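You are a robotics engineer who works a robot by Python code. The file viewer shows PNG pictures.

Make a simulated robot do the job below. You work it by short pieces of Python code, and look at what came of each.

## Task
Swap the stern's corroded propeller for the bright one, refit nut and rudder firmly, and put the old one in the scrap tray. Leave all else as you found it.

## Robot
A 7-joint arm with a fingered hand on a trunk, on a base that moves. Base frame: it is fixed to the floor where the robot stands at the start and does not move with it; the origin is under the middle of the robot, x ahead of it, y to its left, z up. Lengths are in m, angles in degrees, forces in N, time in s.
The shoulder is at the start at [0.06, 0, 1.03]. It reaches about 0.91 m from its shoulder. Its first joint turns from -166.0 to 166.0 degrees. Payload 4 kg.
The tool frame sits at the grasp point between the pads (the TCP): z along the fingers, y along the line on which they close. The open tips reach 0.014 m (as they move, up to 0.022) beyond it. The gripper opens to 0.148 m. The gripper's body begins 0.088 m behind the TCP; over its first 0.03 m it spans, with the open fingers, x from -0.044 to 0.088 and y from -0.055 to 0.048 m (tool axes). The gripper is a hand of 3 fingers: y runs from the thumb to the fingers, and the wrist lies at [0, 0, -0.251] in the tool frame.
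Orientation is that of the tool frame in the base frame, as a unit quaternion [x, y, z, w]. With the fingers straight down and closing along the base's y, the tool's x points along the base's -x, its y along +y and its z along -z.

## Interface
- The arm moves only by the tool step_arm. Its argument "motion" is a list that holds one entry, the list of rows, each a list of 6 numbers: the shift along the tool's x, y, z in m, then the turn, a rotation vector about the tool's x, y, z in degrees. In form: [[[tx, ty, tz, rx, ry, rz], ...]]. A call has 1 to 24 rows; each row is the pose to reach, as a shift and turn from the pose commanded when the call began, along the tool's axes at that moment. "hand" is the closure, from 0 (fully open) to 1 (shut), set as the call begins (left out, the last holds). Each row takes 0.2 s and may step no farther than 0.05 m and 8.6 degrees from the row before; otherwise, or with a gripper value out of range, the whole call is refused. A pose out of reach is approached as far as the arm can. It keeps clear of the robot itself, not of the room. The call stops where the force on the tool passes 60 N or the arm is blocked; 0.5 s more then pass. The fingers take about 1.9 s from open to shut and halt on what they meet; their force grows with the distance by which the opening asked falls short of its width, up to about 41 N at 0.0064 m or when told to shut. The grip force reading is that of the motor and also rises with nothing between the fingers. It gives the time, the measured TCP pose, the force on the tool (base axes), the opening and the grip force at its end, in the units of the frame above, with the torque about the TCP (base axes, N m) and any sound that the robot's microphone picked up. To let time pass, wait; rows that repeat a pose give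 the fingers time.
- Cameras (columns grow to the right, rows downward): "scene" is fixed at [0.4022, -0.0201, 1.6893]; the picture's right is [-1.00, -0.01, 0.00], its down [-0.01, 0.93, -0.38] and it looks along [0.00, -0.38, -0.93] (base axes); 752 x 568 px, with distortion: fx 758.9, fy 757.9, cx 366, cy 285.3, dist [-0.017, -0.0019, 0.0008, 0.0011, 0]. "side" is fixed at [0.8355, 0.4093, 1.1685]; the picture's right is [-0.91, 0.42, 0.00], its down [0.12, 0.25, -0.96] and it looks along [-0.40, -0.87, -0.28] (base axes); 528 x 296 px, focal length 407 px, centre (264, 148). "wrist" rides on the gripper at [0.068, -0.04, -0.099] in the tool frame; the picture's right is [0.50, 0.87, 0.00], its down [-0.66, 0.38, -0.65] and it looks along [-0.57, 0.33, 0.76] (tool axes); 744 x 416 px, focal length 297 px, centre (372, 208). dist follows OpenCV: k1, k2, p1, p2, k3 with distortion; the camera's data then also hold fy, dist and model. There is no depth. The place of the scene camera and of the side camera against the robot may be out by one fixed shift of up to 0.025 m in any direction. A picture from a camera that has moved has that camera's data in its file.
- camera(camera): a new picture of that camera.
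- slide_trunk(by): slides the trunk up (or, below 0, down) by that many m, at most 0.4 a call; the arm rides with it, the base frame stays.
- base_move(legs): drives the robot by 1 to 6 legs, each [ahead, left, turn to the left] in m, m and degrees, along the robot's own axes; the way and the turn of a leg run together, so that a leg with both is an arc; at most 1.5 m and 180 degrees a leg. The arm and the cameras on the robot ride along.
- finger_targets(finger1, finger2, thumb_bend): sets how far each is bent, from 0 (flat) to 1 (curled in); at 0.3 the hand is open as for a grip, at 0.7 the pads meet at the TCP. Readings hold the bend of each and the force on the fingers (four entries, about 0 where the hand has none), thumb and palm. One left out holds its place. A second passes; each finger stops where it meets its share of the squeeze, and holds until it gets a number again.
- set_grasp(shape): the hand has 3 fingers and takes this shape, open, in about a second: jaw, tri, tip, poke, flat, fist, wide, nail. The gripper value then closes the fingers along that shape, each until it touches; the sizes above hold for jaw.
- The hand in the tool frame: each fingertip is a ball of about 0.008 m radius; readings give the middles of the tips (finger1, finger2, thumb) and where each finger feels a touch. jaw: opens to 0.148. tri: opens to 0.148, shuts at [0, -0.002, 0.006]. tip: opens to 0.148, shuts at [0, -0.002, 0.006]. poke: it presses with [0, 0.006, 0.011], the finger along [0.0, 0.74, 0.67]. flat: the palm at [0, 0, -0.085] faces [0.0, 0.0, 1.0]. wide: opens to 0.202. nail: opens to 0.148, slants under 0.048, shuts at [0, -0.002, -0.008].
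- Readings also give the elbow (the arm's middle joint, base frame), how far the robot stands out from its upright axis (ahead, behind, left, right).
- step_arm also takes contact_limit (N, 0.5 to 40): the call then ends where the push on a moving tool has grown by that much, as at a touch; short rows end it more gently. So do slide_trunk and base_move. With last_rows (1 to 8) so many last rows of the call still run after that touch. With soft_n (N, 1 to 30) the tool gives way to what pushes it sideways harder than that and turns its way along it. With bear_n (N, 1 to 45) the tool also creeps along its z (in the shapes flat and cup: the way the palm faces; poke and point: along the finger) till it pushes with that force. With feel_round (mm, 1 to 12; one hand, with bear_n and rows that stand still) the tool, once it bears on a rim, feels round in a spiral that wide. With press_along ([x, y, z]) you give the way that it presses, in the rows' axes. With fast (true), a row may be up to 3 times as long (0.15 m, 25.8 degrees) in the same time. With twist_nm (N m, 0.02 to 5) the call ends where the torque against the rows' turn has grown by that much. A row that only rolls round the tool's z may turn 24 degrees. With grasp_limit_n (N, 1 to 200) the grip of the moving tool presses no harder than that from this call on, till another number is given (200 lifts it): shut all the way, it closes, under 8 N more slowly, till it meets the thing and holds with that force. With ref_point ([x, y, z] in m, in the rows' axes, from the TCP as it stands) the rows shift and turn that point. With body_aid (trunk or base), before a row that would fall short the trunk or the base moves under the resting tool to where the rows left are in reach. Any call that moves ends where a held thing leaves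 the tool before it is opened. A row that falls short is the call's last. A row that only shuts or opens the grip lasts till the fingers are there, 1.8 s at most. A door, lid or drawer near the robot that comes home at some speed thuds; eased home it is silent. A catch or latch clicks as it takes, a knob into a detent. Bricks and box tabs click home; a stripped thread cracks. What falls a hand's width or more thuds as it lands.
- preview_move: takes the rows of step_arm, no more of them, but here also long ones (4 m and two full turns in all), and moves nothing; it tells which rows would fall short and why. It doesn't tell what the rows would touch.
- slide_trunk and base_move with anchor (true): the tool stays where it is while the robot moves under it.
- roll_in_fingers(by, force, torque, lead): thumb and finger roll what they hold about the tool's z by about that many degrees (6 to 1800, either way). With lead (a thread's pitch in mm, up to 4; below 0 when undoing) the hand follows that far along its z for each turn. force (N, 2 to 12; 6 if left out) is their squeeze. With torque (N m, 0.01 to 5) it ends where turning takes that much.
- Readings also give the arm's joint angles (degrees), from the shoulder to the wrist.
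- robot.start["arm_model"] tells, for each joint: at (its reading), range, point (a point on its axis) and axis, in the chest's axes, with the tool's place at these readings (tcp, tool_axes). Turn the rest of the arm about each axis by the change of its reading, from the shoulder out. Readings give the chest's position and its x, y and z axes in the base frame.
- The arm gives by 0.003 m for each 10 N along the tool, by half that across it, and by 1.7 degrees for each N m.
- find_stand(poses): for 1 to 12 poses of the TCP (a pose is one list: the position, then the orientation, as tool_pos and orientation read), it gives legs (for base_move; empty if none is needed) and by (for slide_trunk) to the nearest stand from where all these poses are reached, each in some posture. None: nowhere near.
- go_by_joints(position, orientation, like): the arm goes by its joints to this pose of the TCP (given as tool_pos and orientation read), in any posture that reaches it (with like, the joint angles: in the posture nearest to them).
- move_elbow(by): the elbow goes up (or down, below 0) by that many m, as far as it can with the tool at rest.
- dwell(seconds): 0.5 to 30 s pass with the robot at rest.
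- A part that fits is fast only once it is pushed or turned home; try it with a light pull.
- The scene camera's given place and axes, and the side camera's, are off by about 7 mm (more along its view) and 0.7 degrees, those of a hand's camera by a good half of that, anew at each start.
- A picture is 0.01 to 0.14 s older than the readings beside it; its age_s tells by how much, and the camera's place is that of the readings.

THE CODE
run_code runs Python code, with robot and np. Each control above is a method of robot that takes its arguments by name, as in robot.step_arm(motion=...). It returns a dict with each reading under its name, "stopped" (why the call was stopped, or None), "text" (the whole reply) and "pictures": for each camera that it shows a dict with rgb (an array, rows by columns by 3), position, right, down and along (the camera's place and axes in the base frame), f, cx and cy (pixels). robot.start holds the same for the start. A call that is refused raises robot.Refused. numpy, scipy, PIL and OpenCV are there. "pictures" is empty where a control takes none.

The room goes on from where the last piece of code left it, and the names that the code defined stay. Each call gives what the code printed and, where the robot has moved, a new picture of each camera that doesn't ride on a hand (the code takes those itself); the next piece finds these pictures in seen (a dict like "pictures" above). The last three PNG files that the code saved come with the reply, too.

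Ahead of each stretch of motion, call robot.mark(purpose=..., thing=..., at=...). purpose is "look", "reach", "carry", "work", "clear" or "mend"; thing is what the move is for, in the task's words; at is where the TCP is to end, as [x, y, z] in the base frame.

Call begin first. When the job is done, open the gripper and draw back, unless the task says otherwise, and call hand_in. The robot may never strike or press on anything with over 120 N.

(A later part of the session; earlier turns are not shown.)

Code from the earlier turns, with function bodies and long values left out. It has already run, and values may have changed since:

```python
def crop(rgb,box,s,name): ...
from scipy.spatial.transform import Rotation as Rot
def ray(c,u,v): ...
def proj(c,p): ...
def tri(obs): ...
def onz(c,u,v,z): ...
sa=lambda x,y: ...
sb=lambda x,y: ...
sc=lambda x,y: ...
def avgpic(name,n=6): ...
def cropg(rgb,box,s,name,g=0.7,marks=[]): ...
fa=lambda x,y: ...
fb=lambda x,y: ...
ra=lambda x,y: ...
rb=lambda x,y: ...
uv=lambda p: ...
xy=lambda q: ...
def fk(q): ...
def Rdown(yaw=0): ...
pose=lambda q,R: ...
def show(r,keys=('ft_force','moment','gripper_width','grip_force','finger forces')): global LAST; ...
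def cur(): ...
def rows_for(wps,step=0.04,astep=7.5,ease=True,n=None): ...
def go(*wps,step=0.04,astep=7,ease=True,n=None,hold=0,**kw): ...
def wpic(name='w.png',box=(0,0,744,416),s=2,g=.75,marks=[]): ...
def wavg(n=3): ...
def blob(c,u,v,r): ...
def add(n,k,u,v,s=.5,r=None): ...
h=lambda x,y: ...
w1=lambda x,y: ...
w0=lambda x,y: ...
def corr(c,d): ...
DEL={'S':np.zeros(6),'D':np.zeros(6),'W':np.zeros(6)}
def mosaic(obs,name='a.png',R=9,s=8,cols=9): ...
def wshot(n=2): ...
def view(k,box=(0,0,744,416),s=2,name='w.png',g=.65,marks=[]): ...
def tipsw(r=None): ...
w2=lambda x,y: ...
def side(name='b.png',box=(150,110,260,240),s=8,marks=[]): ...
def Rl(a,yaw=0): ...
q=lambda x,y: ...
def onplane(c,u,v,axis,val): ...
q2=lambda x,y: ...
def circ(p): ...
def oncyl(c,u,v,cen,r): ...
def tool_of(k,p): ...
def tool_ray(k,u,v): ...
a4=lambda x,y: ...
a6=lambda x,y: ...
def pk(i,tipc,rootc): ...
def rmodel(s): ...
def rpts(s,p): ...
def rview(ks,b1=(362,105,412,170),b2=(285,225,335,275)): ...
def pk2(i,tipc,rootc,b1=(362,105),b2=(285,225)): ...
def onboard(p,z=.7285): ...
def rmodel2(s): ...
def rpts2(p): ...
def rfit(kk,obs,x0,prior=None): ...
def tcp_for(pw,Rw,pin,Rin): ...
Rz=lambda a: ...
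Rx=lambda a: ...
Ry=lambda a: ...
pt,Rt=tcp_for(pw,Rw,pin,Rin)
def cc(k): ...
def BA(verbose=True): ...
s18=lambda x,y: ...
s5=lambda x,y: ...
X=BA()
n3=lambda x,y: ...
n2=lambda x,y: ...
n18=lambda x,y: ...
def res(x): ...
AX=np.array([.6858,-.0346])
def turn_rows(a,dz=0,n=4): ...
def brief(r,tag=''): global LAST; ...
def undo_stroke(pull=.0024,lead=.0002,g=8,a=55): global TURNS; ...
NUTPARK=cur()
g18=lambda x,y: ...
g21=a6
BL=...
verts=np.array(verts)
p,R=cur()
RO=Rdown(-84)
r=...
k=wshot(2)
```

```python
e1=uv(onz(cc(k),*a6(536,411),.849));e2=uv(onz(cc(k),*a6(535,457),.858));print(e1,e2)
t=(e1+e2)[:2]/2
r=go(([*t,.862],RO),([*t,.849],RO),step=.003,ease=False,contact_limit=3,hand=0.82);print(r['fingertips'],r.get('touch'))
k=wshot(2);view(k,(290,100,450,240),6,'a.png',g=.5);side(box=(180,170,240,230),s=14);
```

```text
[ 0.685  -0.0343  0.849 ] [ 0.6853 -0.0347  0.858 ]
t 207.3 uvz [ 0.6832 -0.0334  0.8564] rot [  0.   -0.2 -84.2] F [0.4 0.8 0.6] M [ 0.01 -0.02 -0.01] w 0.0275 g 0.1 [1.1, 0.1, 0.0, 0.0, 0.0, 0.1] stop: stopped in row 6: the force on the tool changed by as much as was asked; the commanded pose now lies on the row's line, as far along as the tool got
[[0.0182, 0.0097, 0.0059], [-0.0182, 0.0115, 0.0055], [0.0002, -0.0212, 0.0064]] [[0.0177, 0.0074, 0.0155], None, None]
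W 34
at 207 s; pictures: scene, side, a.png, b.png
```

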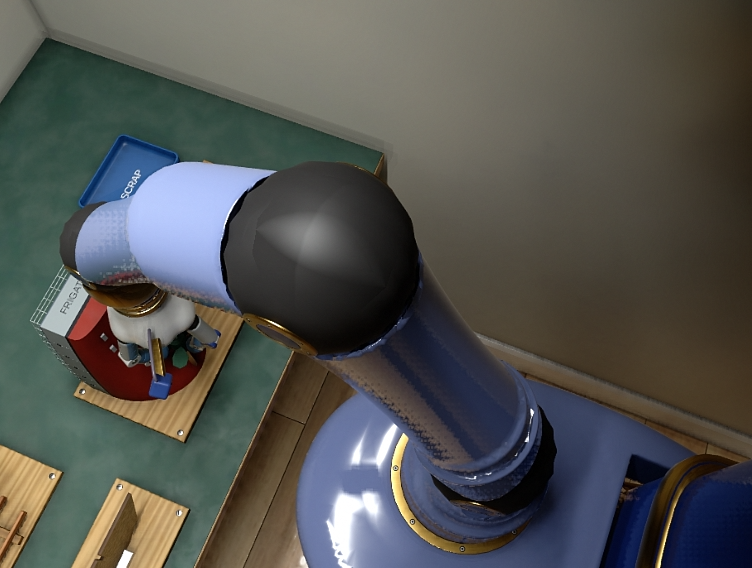

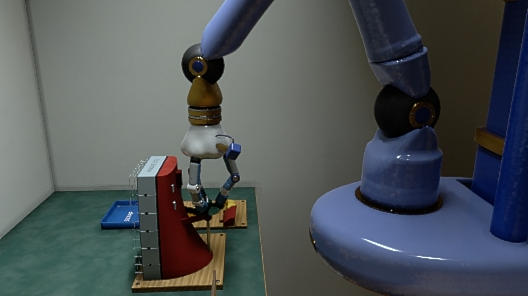

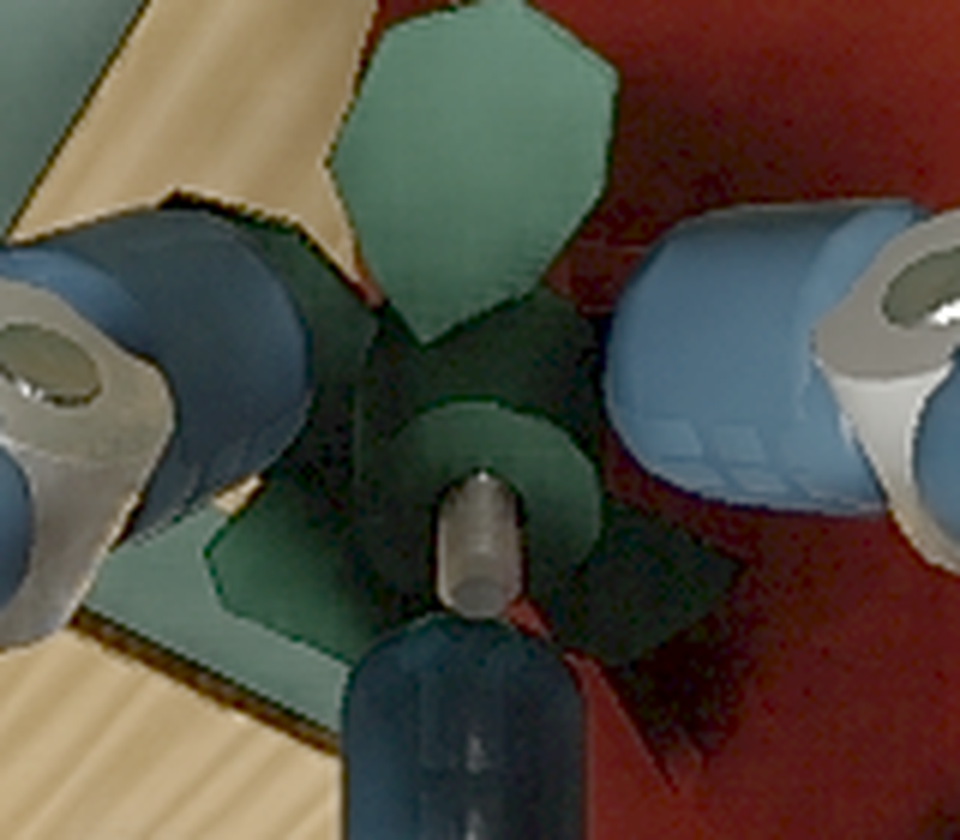

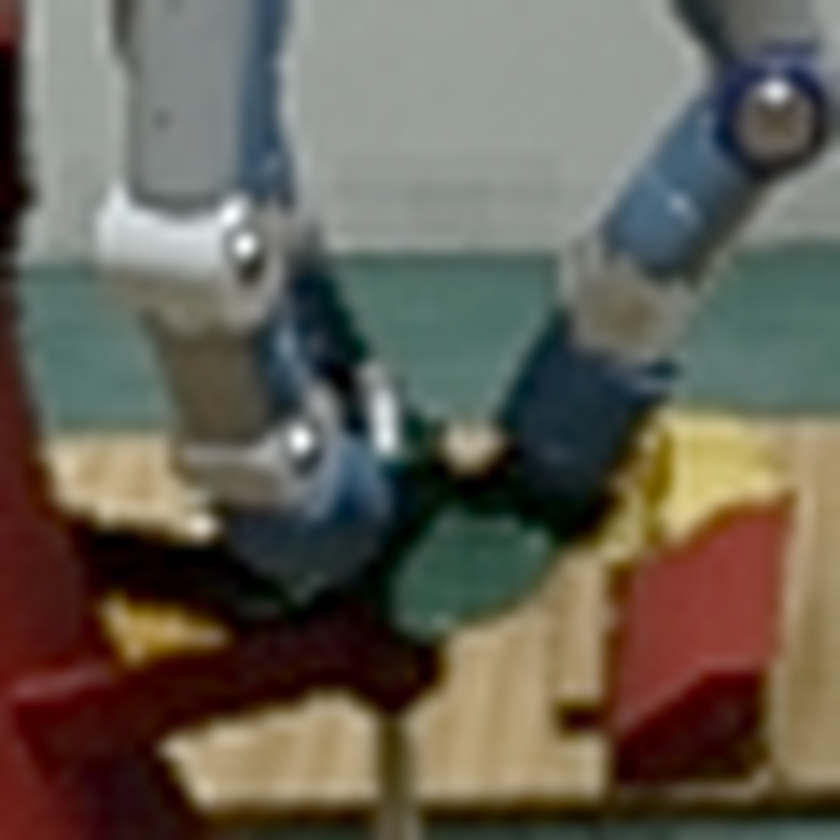

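```python
p,R=cur()
e1=uv(onz(cc(k),*(290+481/6-.5,100+507/6-.5),.849));print(e1)
r=go(([e1[0],e1[1],p[2]-.002],Rdown(-87)),n=2,hold=2);print(r['fingertips'],r.get('touch'))
r=show(robot.step_arm(motion=[[[0]*6]*4],hand=1,grasp_limit_n=9));print(r['fingertips'],r.get('touch'),uv(r['mean force']))
k=wshot(2);view(k,(290,100,450,240),6,'a.png',g=.5);side(box=(180,170,240,230),s=14);
```

```text
[ 0.6864 -0.0359  0.849 ]
t 208.7 uvz [ 0.6867 -0.037   0.8564] rot [  0.3   0.2 -86.9] F [-0.2 -0.2  5.1] M [ 0.   -0.03  0.01] w 0.027 g 0.1 [1.8, 3.0, 0.0, 0.0, 0.0, 0.0] stop: None
[[0.0171, 0.0107, 0.0059], [-0.0181, 0.0099, 0.0049], [0.0002, -0.0212, 0.0064]] [[0.0198, 0.0058, 0.0153], [-0.0181, 0.0067, 0.0151], None]
t 210.2 uvz [ 0.6872 -0.0372  0.8559] rot [  0.3   0.2 -86.9] F [ 1.7 -0.5  4.2] M [-0.02 -0.01  0.  ] w 0.0171 g 8.5 [8.4, 10.2, 0.1, 0.1, 7.3, 0.0] stop: None
[[0.0129, 0.0083, 0.0065], [-0.0099, 0.0055, 0.0058], [0.0005, -0.0169, 0.0053]] [[0.0088, 0.0042, 0.0058], [-0.0074, 0.0024, 0.0083], [0.0009, -0.0122, 0.0062]] [ 0.8499 -0.9467  4.97  ]
W 35
at 210 s; pictures: scene, side, a.png, b.png
```

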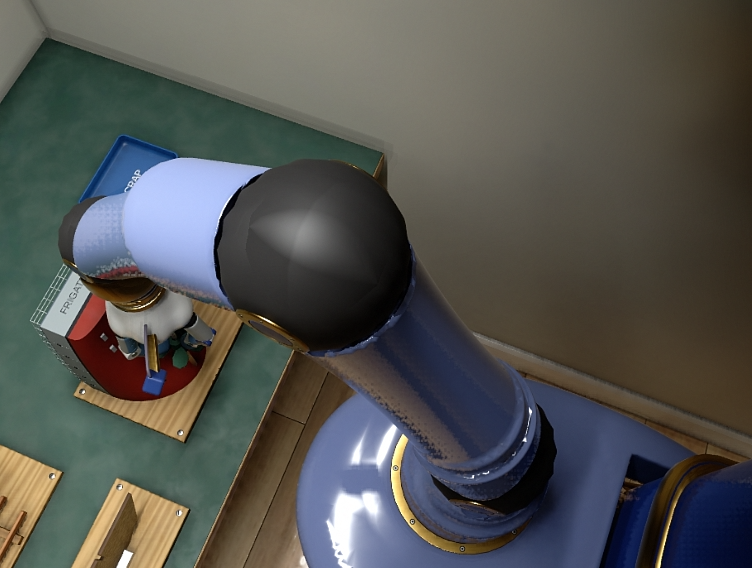

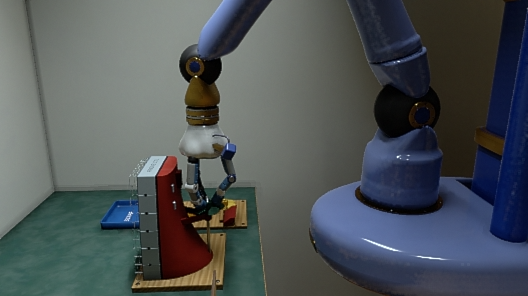

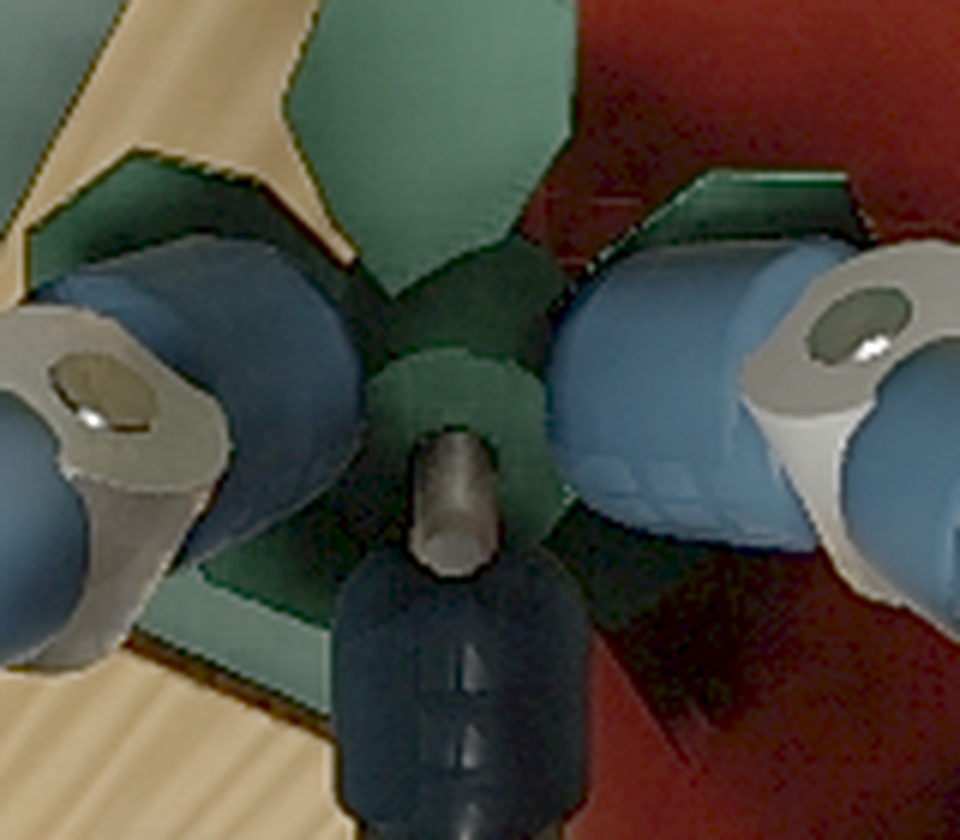

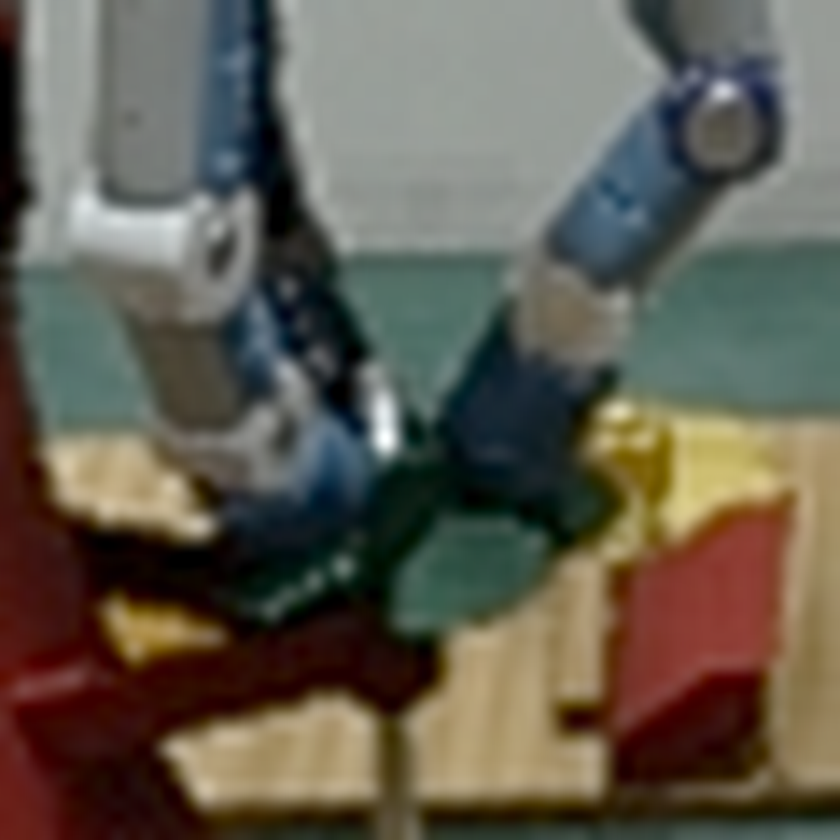

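```python
OLDSEAT=cur();kold=k
robot.mark(purpose='work',thing='corroded propeller',at=list(xy([*AX,.895])))
rows=[[0,0,-z,0,0,0] for z in (.002,.004,.007,.010,.014)]
r=show(robot.step_arm(motion=[rows],contact_limit=16));print(r['fingertips'],r.get('touch'))
k=wshot(2);view(k,(290,80,450,240),6,'a.png',g=.5);side(box=(180,170,240,230),s=14);
```

```text
t 211.7 uvz [ 0.6858 -0.037   0.8688] rot [  0.3   0.2 -86.9] F [ 3.1 -1.4 -1.9] M [-0.   -0.04 -0.04] w 0.0166 g 8.9 [8.2, 9.4, 0.1, 0.0, 5.7, 0.1] stop: None
[[0.0125, 0.0095, 0.007], [-0.0114, 0.0059, 0.0047], [0.0005, -0.0169, 0.0053]] [[0.0093, 0.0049, 0.0063], [-0.0057, 0.0028, 0.0062], [0.0006, -0.0114, 0.0055]]
W 36
at 212 s; pictures: scene, side, a.png, b.png
```

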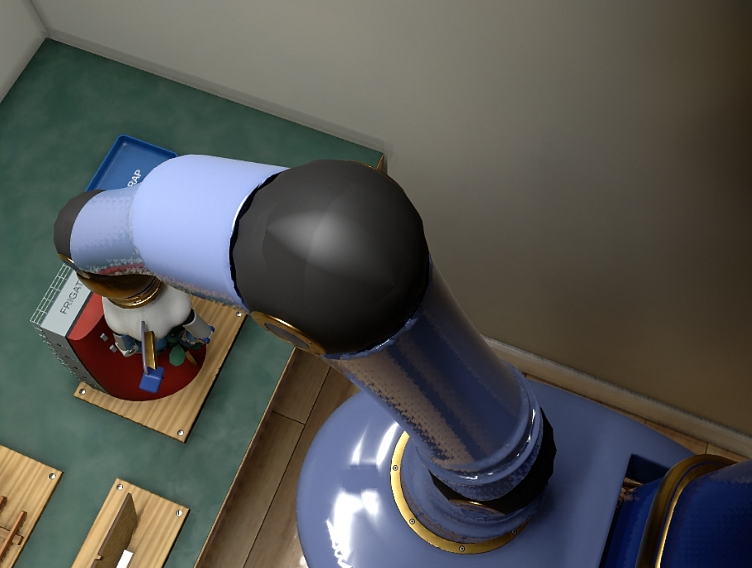

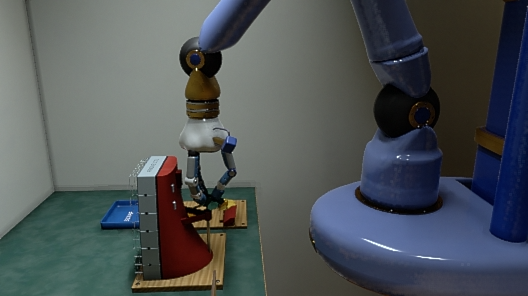

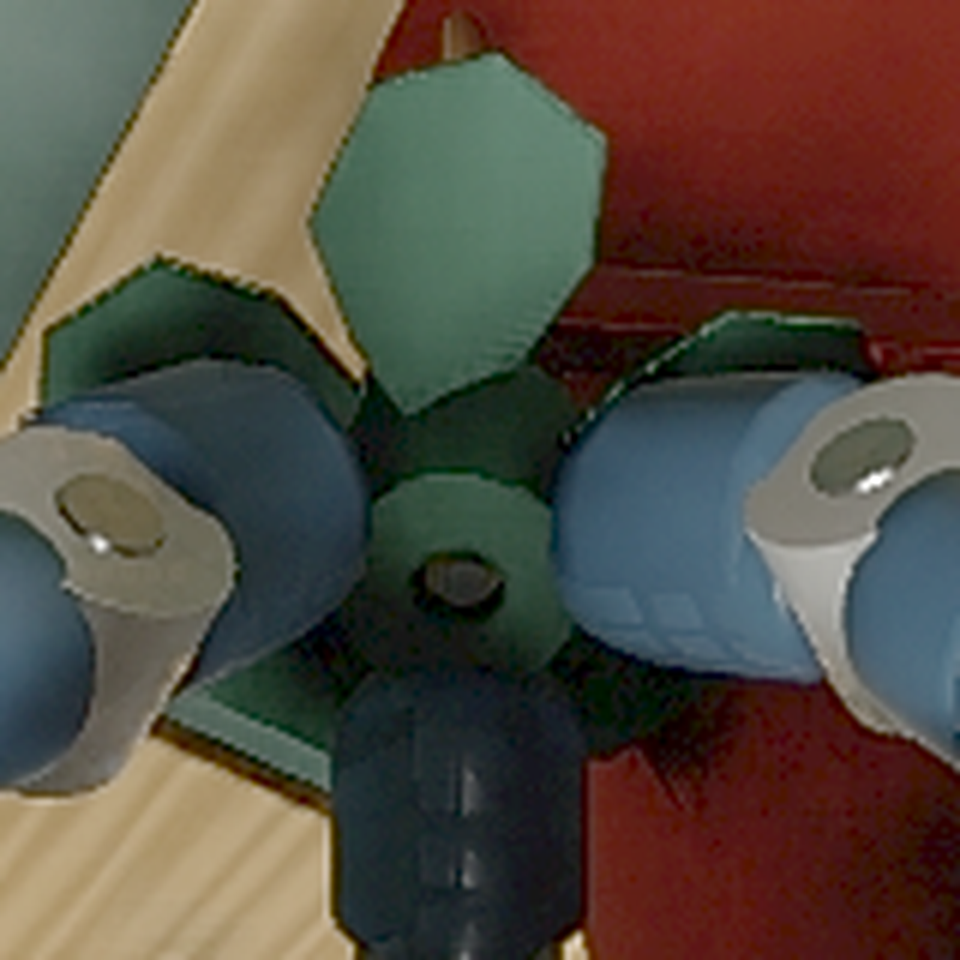

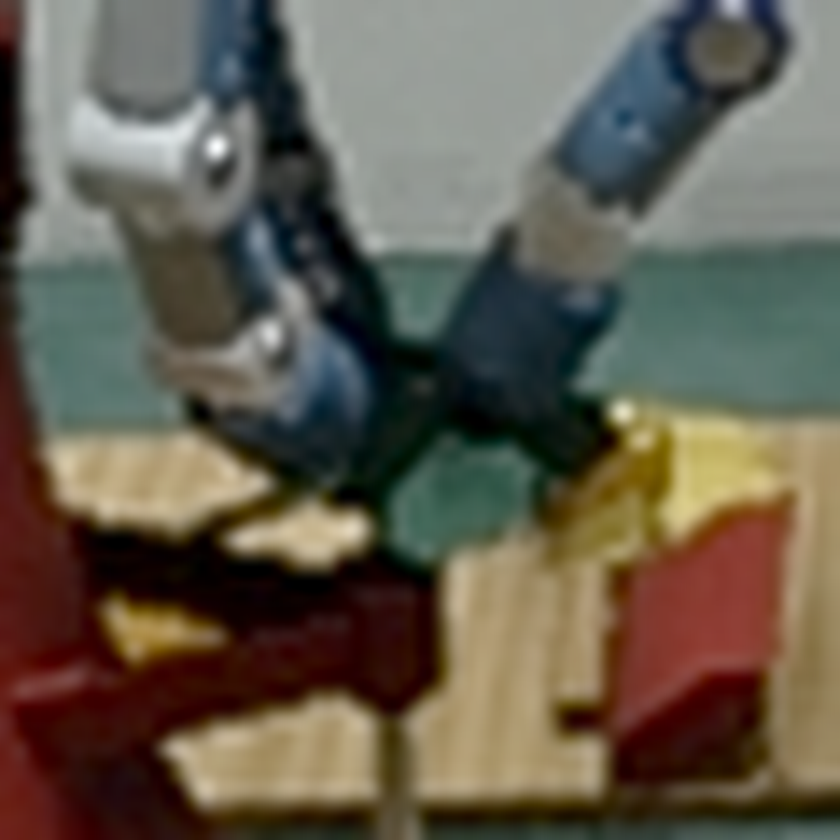

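```python
p,R=cur()
r=go((p+[.0011,-.0004,.003],R),(p+[.0013,-.0004,.028],R),step=.005,ease=False,contact_limit=8);print(r['fingertips'],r.get('touch'))
k=wshot(2);view(k,(290,40,450,240),5,'a.png',g=.5);side(box=(180,165,240,225),s=14);
```

```text
t 213.2 uvz [ 0.6871 -0.0377  0.8964] rot [  0.3   0.4 -86.8] F [ 0.3 -0.1 -1. ] M [0.02 0.01 0.  ] w 0.0169 g 8.9 [8.8, 7.4, 0.0, 0.0, 7.8, 0.0] stop: None
[[0.0126, 0.008, 0.0066], [-0.0104, 0.0059, 0.0054], [0.0005, -0.0169, 0.0053]] [[0.0085, 0.0048, 0.0055], [-0.0062, 0.0028, 0.0049], [0.0005, -0.0106, 0.0055]]
W 37
at 213 s; pictures: scene, side, a.png, b.png
```

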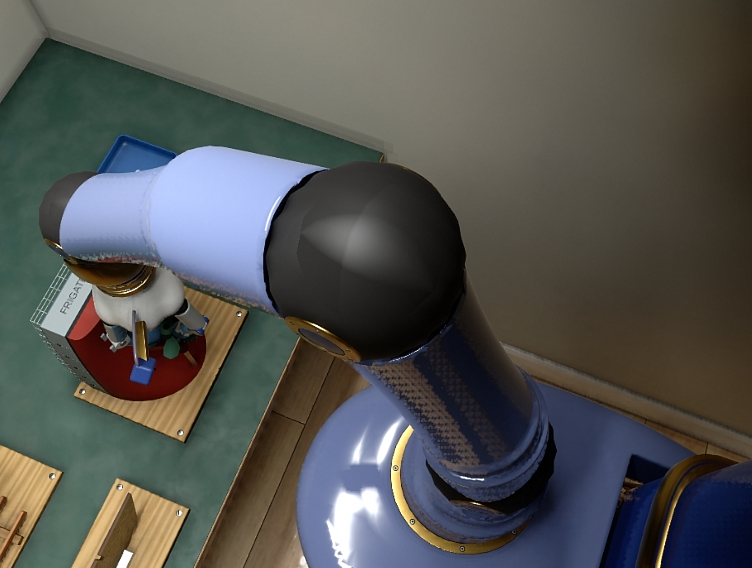

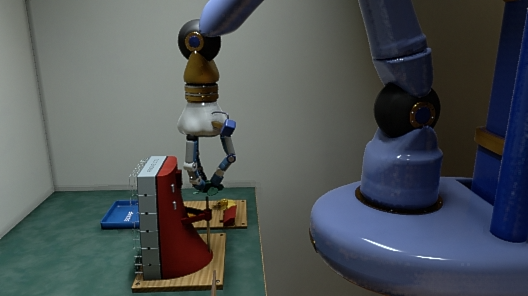

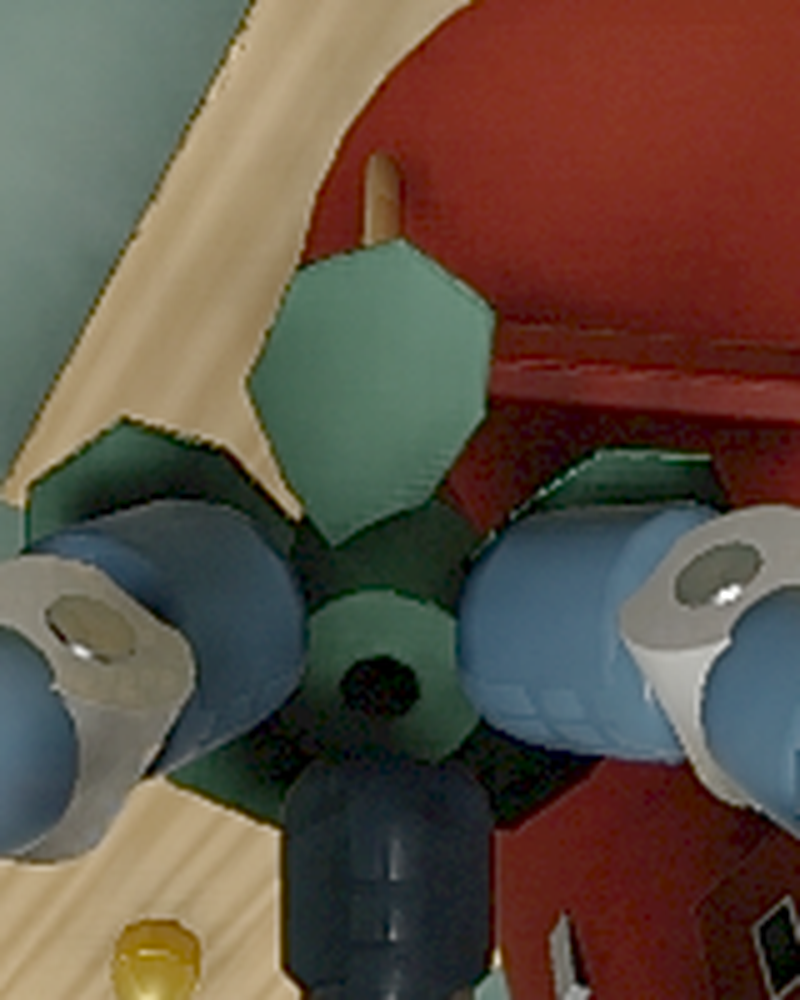

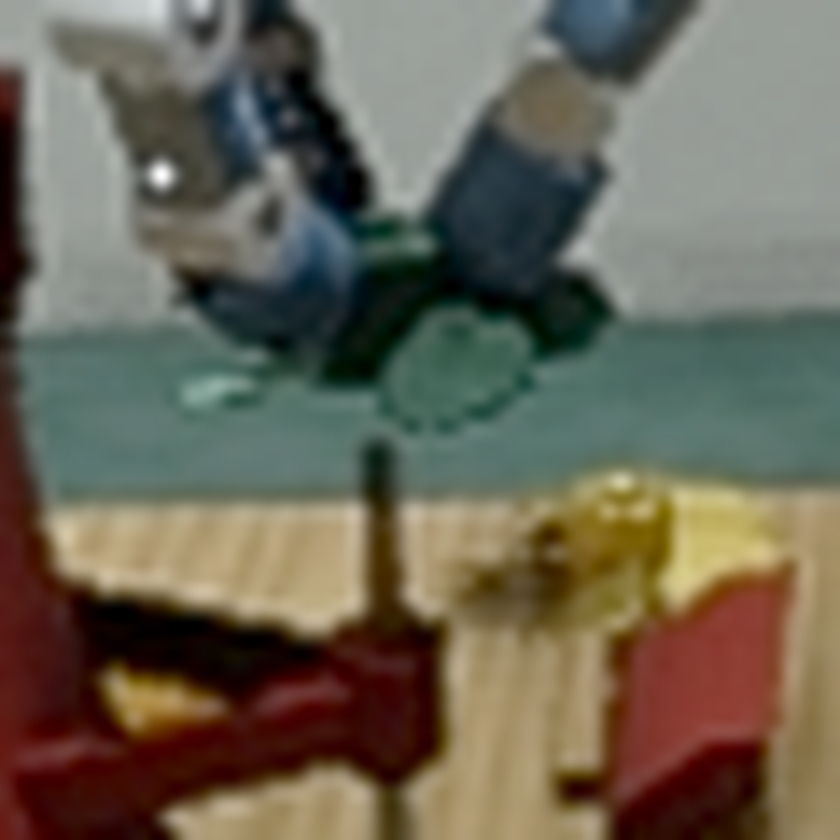

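```python
cS=cc('S');TR=np.array([uv(onz(cS,*q_,.738)) for q_ in [(122,135),(181,152),(138,231),(77,205)]]);print(TR,TR.mean(0))
tc=TR.mean(0)[:2]+[-.002,0]
p,R=cur();RT=Rdown(-80)
wps=[([.680,-.10,.90],R),([.71,-.195,.885],RT),([.84,-.24,.83],RT),([*tc,.795],RT),([*tc,.765],RT)]
pv=robot.preview_move(motion=[rows_for(wps,step=.03)])['text'];print(pv)
if 'every row' in pv:
    robot.mark(purpose='carry',thing='corroded propeller',at=list(xy([*tc,.748])))
    r=go(*wps,step=.03);print(r['joint angles'])
    k=wshot(2);view(k,g=.6)
```

```text
[[ 0.9428 -0.3065  0.738 ]
 [ 0.8485 -0.3128  0.738 ]
 [ 0.8456 -0.1764  0.738 ]
 [ 0.9456 -0.1803  0.738 ]] [ 0.8956 -0.244   0.738 ]
every row is in reach
fingertips at the last pose, as now bent (base frame): [[0.755, -0.539, 0.761], [0.749, -0.562, 0.762], [0.728, -0.547, 0.762]]
t 217.0 uvz [ 0.8927 -0.2459  0.7681] rot [ -0.5  -0.1 -80. ] F [-0.4  0.7 -1.1] M [-0.04 -0.03 -0.01] w 0.0164 g 8.8 [8.8, 7.3, 0.0, 0.1, 7.6, 0.1] stop: None
[16.0, 64.1, -12.1, 56.1, 12.0, 61.0, -37.9]
W 38
at 217 s; pictures: scene, side, w.png
```

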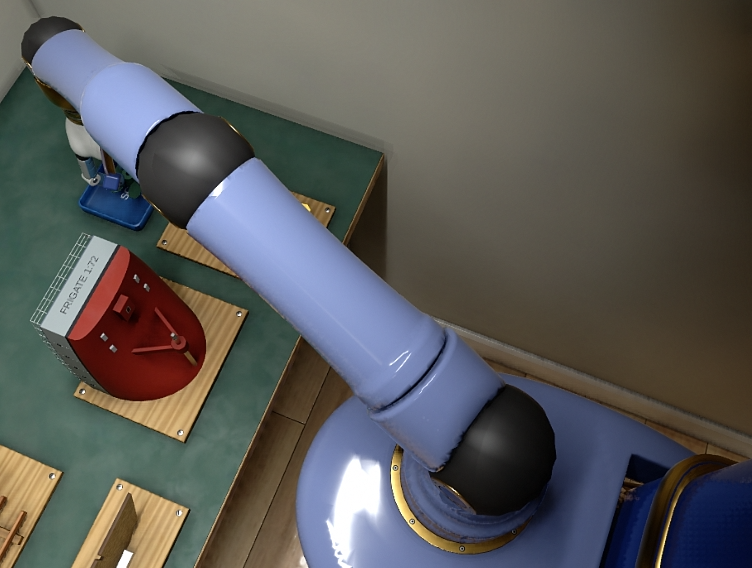

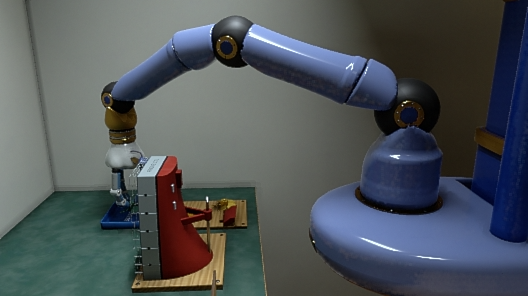

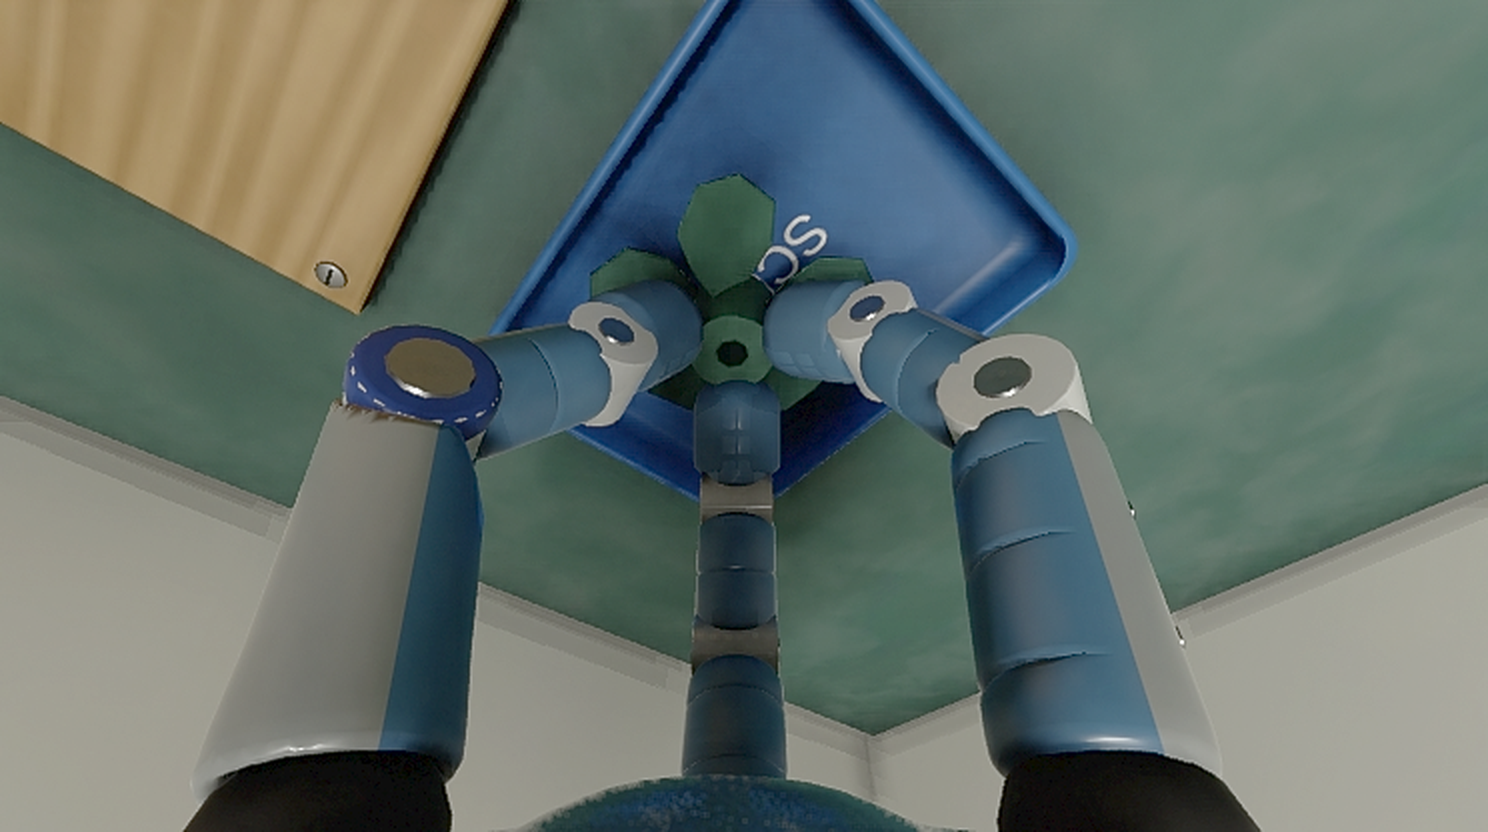

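```python
p,R=cur()
r=go(([*tc,.738],RT),step=.004,ease=False,contact_limit=2.5)
if r['stopped']:
    robot.mark(purpose='clear',thing='corroded propeller',at=list(xy([*tc,.80])))
    r=show(robot.step_arm(motion=[[[0,0,-.0005,0,0,0]]*2],hand=0.79))
k=wshot(2);view(k,(230,60,510,320),3,'b.png',g=.6)
Vb=verts-[0,0,.849]
def blades(c,ph,mirror=False):
    Vm=Vb*[1,-1,1] if mirror else Vb
    return [Vm@Rz(ph+72*i).T+c for i in range(5)]
picks=np.array([q2(*p_) for p_ in [(660,100),(840,75),(995,190),(1032,340),(940,408),(1030,562),(1130,675),(1118,755),(1005,758),(800,820),(745,872),(640,845),(305,613),(140,545),(48,390),(115,257),(115,128),(572,118),(427,352)]])
c6=cc(6);NC=X['newtop'].copy()
for m in (False,True):
    best=[]
    for ph in np.arange(0,72,1.):
        Q=np.array([proj(c6,xy(v_)) for b_ in blades(NC,ph,m) for v_ in b_])
        best.append((np.mean(np.min(np.linalg.norm(picks[:,None]-Q[None],axis=2),1)),ph))
    print(m,min(best))
    if not m: PH=min(best)[1]
view(6,(30,0,230,160),6,'a.png',g=.7,marks=[v_ for b_ in blades(NC,PH) for v_ in b_]);
```

```text
t 218.9 uvz [ 0.8946 -0.2424  0.7486] rot [  0.   -0.2 -80.1] F [-0.5  0.1  0. ] M [-0.01  0.04  0.02] w 0.0165 g 8.8 [8.5, 7.8, 0.0, 0.1, 7.4, 0.0] stop: stopped in row 7: the force on the tool changed by as much as was asked; the commanded pose now lies on the row's line, as far along as the tool got
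t 220.2 uvz [ 0.8942 -0.2431  0.7478] rot [  0.   -0.2 -80.1] F [0.4 0.8 0.3] M [ 0.01 -0.01  0.04] w 0.0326 g 0.1 [0.0, 0.1, 0.0, 0.1, 0.1, 0.1] stop: None
W 39
False (np.float64(4.175266247022961), np.float64(27.0))
True (np.float64(7.28798812105521), np.float64(67.0))
at 220 s; pictures: scene, side, b.png, a.png
```

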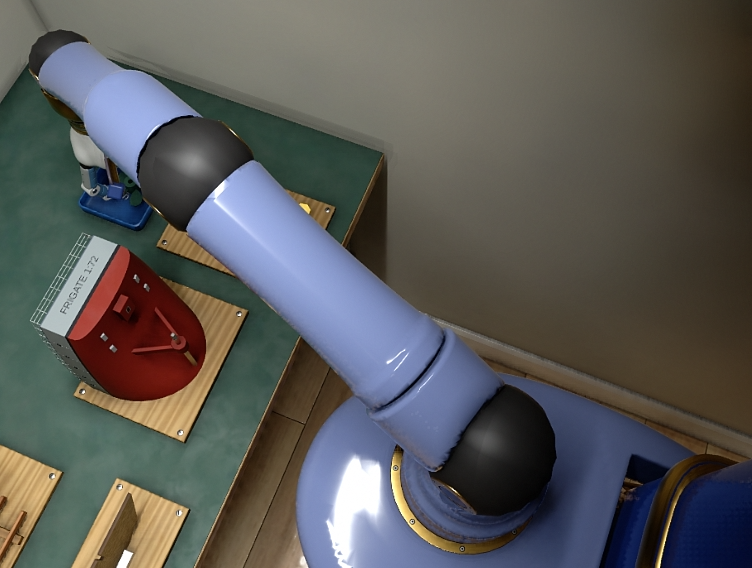

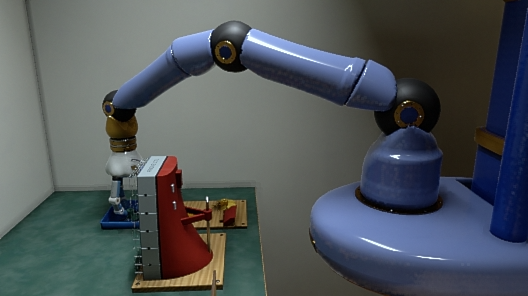

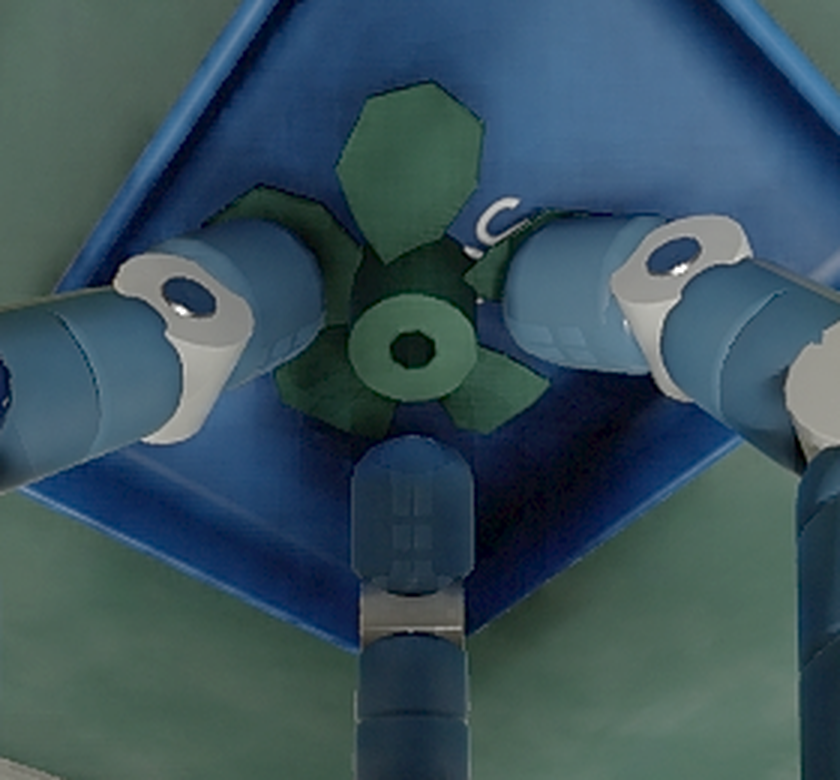

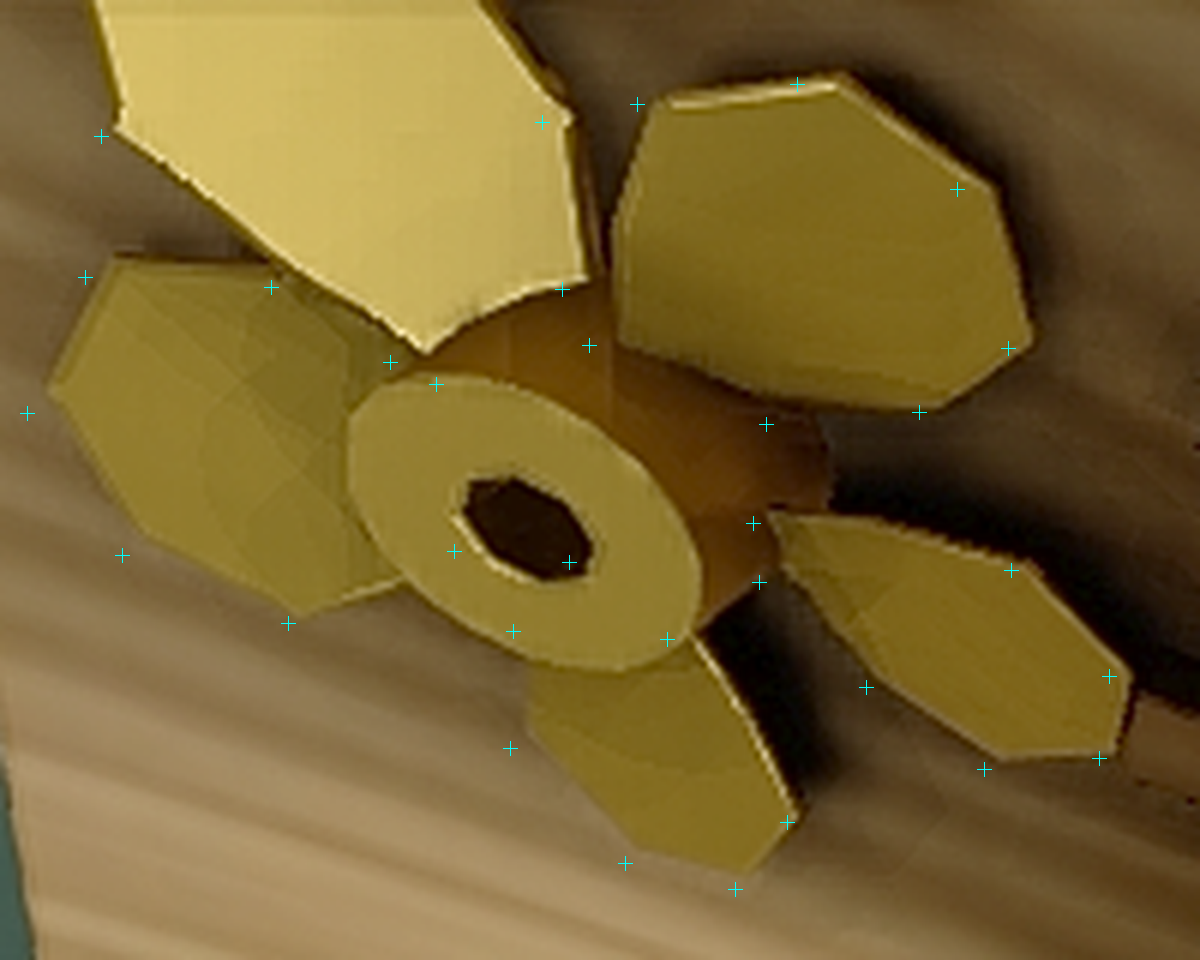

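```python
p,R=cur();RB=Rdown(-83)
robot.mark(purpose='reach',thing='bright propeller',at=list(xy([*NC[:2],.751])))
r=go((p+[0,0,.035],R),([.85,-.26,.805],RB),([.70,-.278,.80],RB),([*NC[:2],.783],RB),([*NC[:2],.765],RB),step=.035,hand=0.81)
k=wshot(2);view(k,(290,80,450,240),6,'a.png',g=.7,marks=[NC]);print(r['joint angles'])
```

```text
t 222.8 uvz [ 0.6643 -0.2789  0.7648] rot [  0.1   0.1 -82.9] F [ 0.1 -0.2  1.1] M [-0.05  0.01 -0.02] w 0.0288 g 0.0 [0.1, 0.0, 0.0, 0.1, 0.0, 0.0] stop: None
W 40
[29.1, 38.1, -10.4, 111.1, 12.2, 31.9, -55.5]
at 223 s; pictures: scene, side, a.png
```

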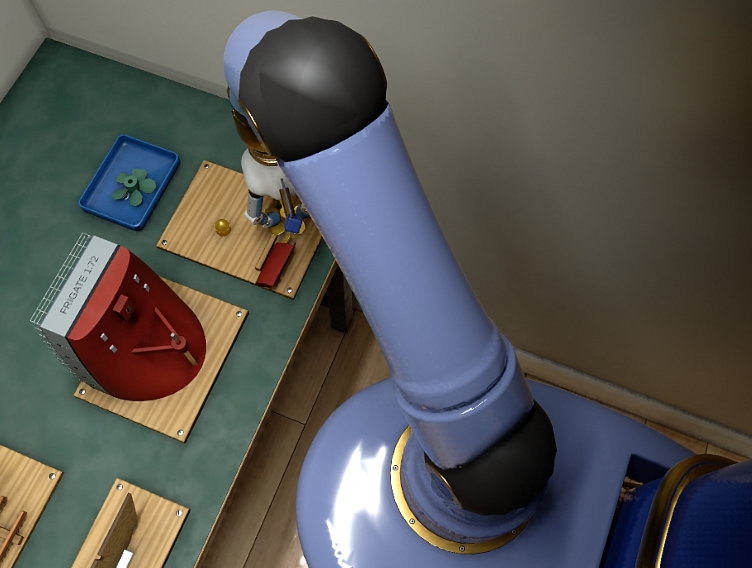

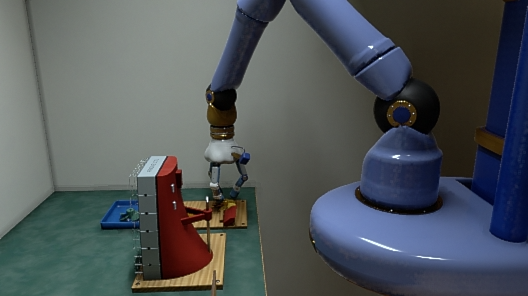

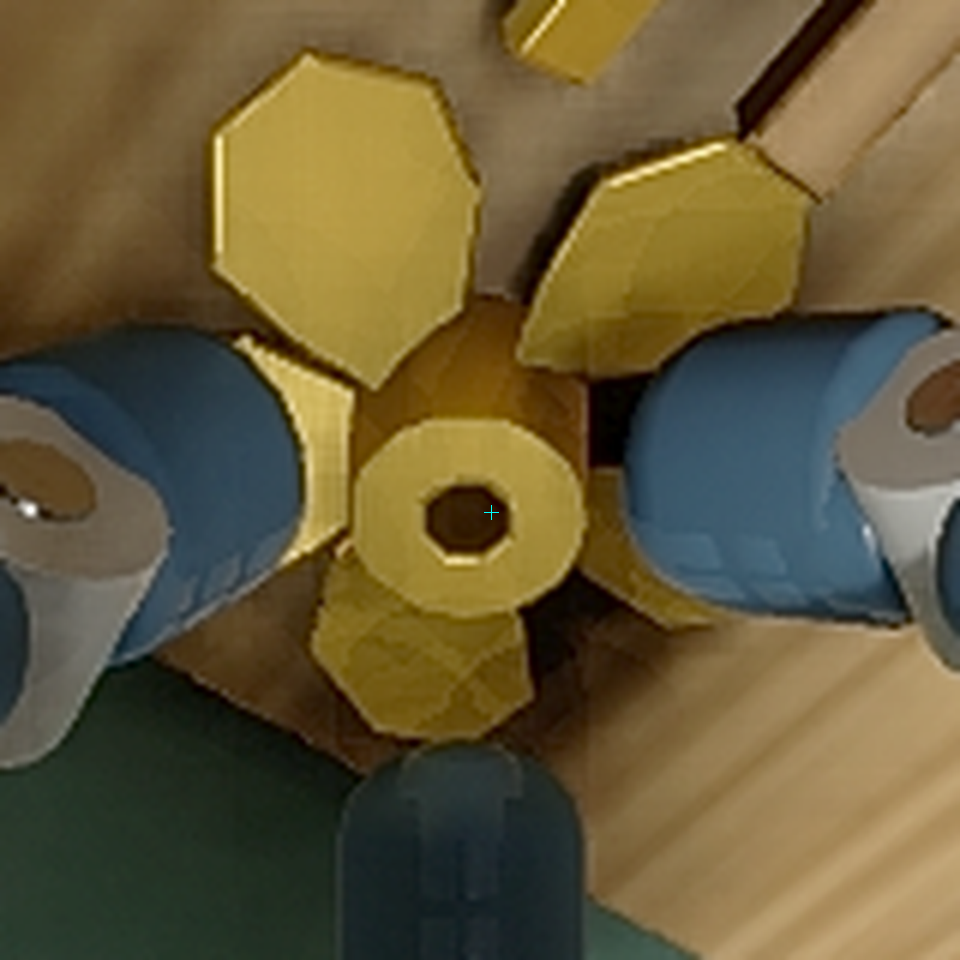

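```python
cr=lambda x,y:(290+x/6-.5,80+y/6-.5)
e1=uv(onz(cc(k),*cr(468,518),NC[2]));print(e1,cur()[0])
r=go(([e1[0],e1[1],.7518],RB),step=.003,ease=False,contact_limit=1.8);print(r['fingertips'],r.get('touch'))
k=wshot(2);view(k,(290,80,450,240),6,'a.png',g=.7,marks=[e1])
for kk,px in ((37,(290+380/5-.5,40+686/5-.5)),): 
    o,d=tool_ray(kk,*px);print([ (o+d*(z-o[2])/d[2]).round(4) for z in (.005,.006,.007)])
```

```text
[ 0.6631 -0.2798  0.7449] [ 0.6643 -0.2789  0.7648]
t 224.2 uvz [ 0.6631 -0.28    0.7531] rot [ -0.    0.1 -83.3] F [-0.5 -0.3  0. ] M [-0.   -0.02  0.04] w 0.0288 g 0.1 [0.1, 0.0, 0.0, 0.1, 0.0, 0.1] stop: None
[[0.0187, 0.0113, 0.0046], [-0.0188, 0.0112, 0.0048], [-0.0007, -0.0213, 0.0066]] None
W 41
[array([ 0.0029, -0.0005,  0.005 ]), array([ 0.0023, -0.0002,  0.006 ]), array([0.0017, 0.0002, 0.007 ])]
at 224 s; pictures: scene, side, a.png
```

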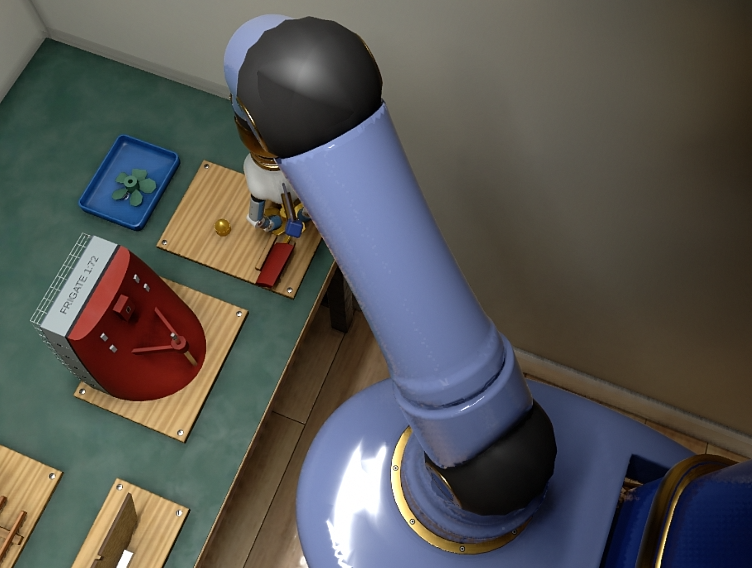

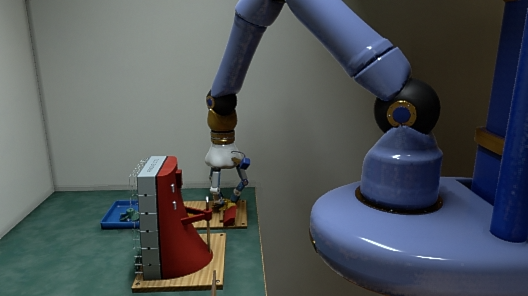

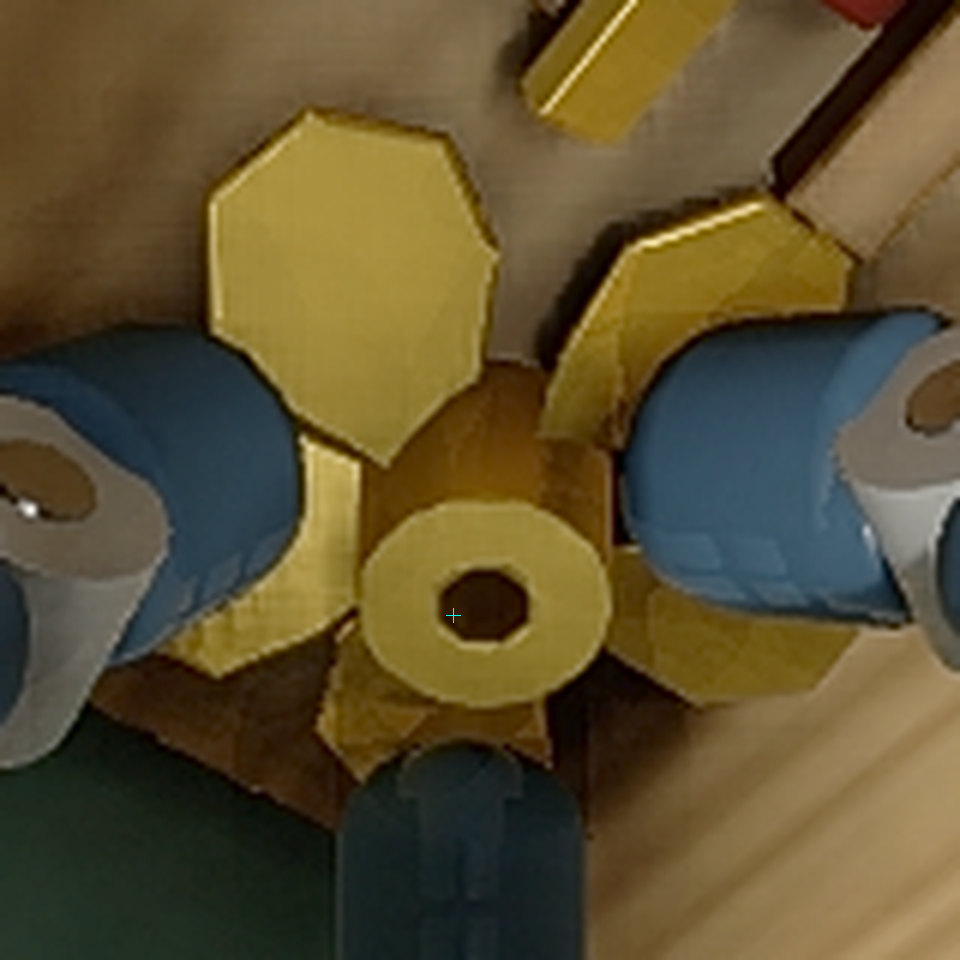

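```python
rc=robot.camera(camera='wrist');c=rc['pictures']['wrist'];print(uv(rc['tool_pos']),cur()[0])
Rt=Rot.from_quat(rc['orientation']).as_matrix()
CT0={'position':Rt.T@(c['position']-np.array(rc['tool_pos'])),'right':Rt.T@c['right'],'down':Rt.T@c['down'],'along':Rt.T@c['along'],'f':c['f'],'cx':c['cx'],'cy':c['cy']}
print(CT0)
CT=corr(CT0,DEL['W'])
print('axis px',[proj(CT,[0,0,z]).round(1) for z in (0,.006,.02,.04)])
def tz(u,v,z): return onz(CT,u,v,z)
print('old held',[tz(365.5,176.7,z).round(4) for z in (.005,.006,.007)])
print('now',[tz(*cr(485,604),z).round(4) for z in (.006,.007,.008)])
print('nut held',[tz(366.5,215,z).round(4) for z in (-.014,)])
```

```text
Traceback (most recent call last):
  File "code67", line 2, in <module>
    rc=robot.camera(camera='wrist');c=rc['pictures']['wrist'];print(uv(rc['tool_pos']),cur()[0])
                                                                       ~~^^^^^^^^^^^^
KeyError: 'tool_pos'
at 224 s; pictures: none, as the robot has not moved
```

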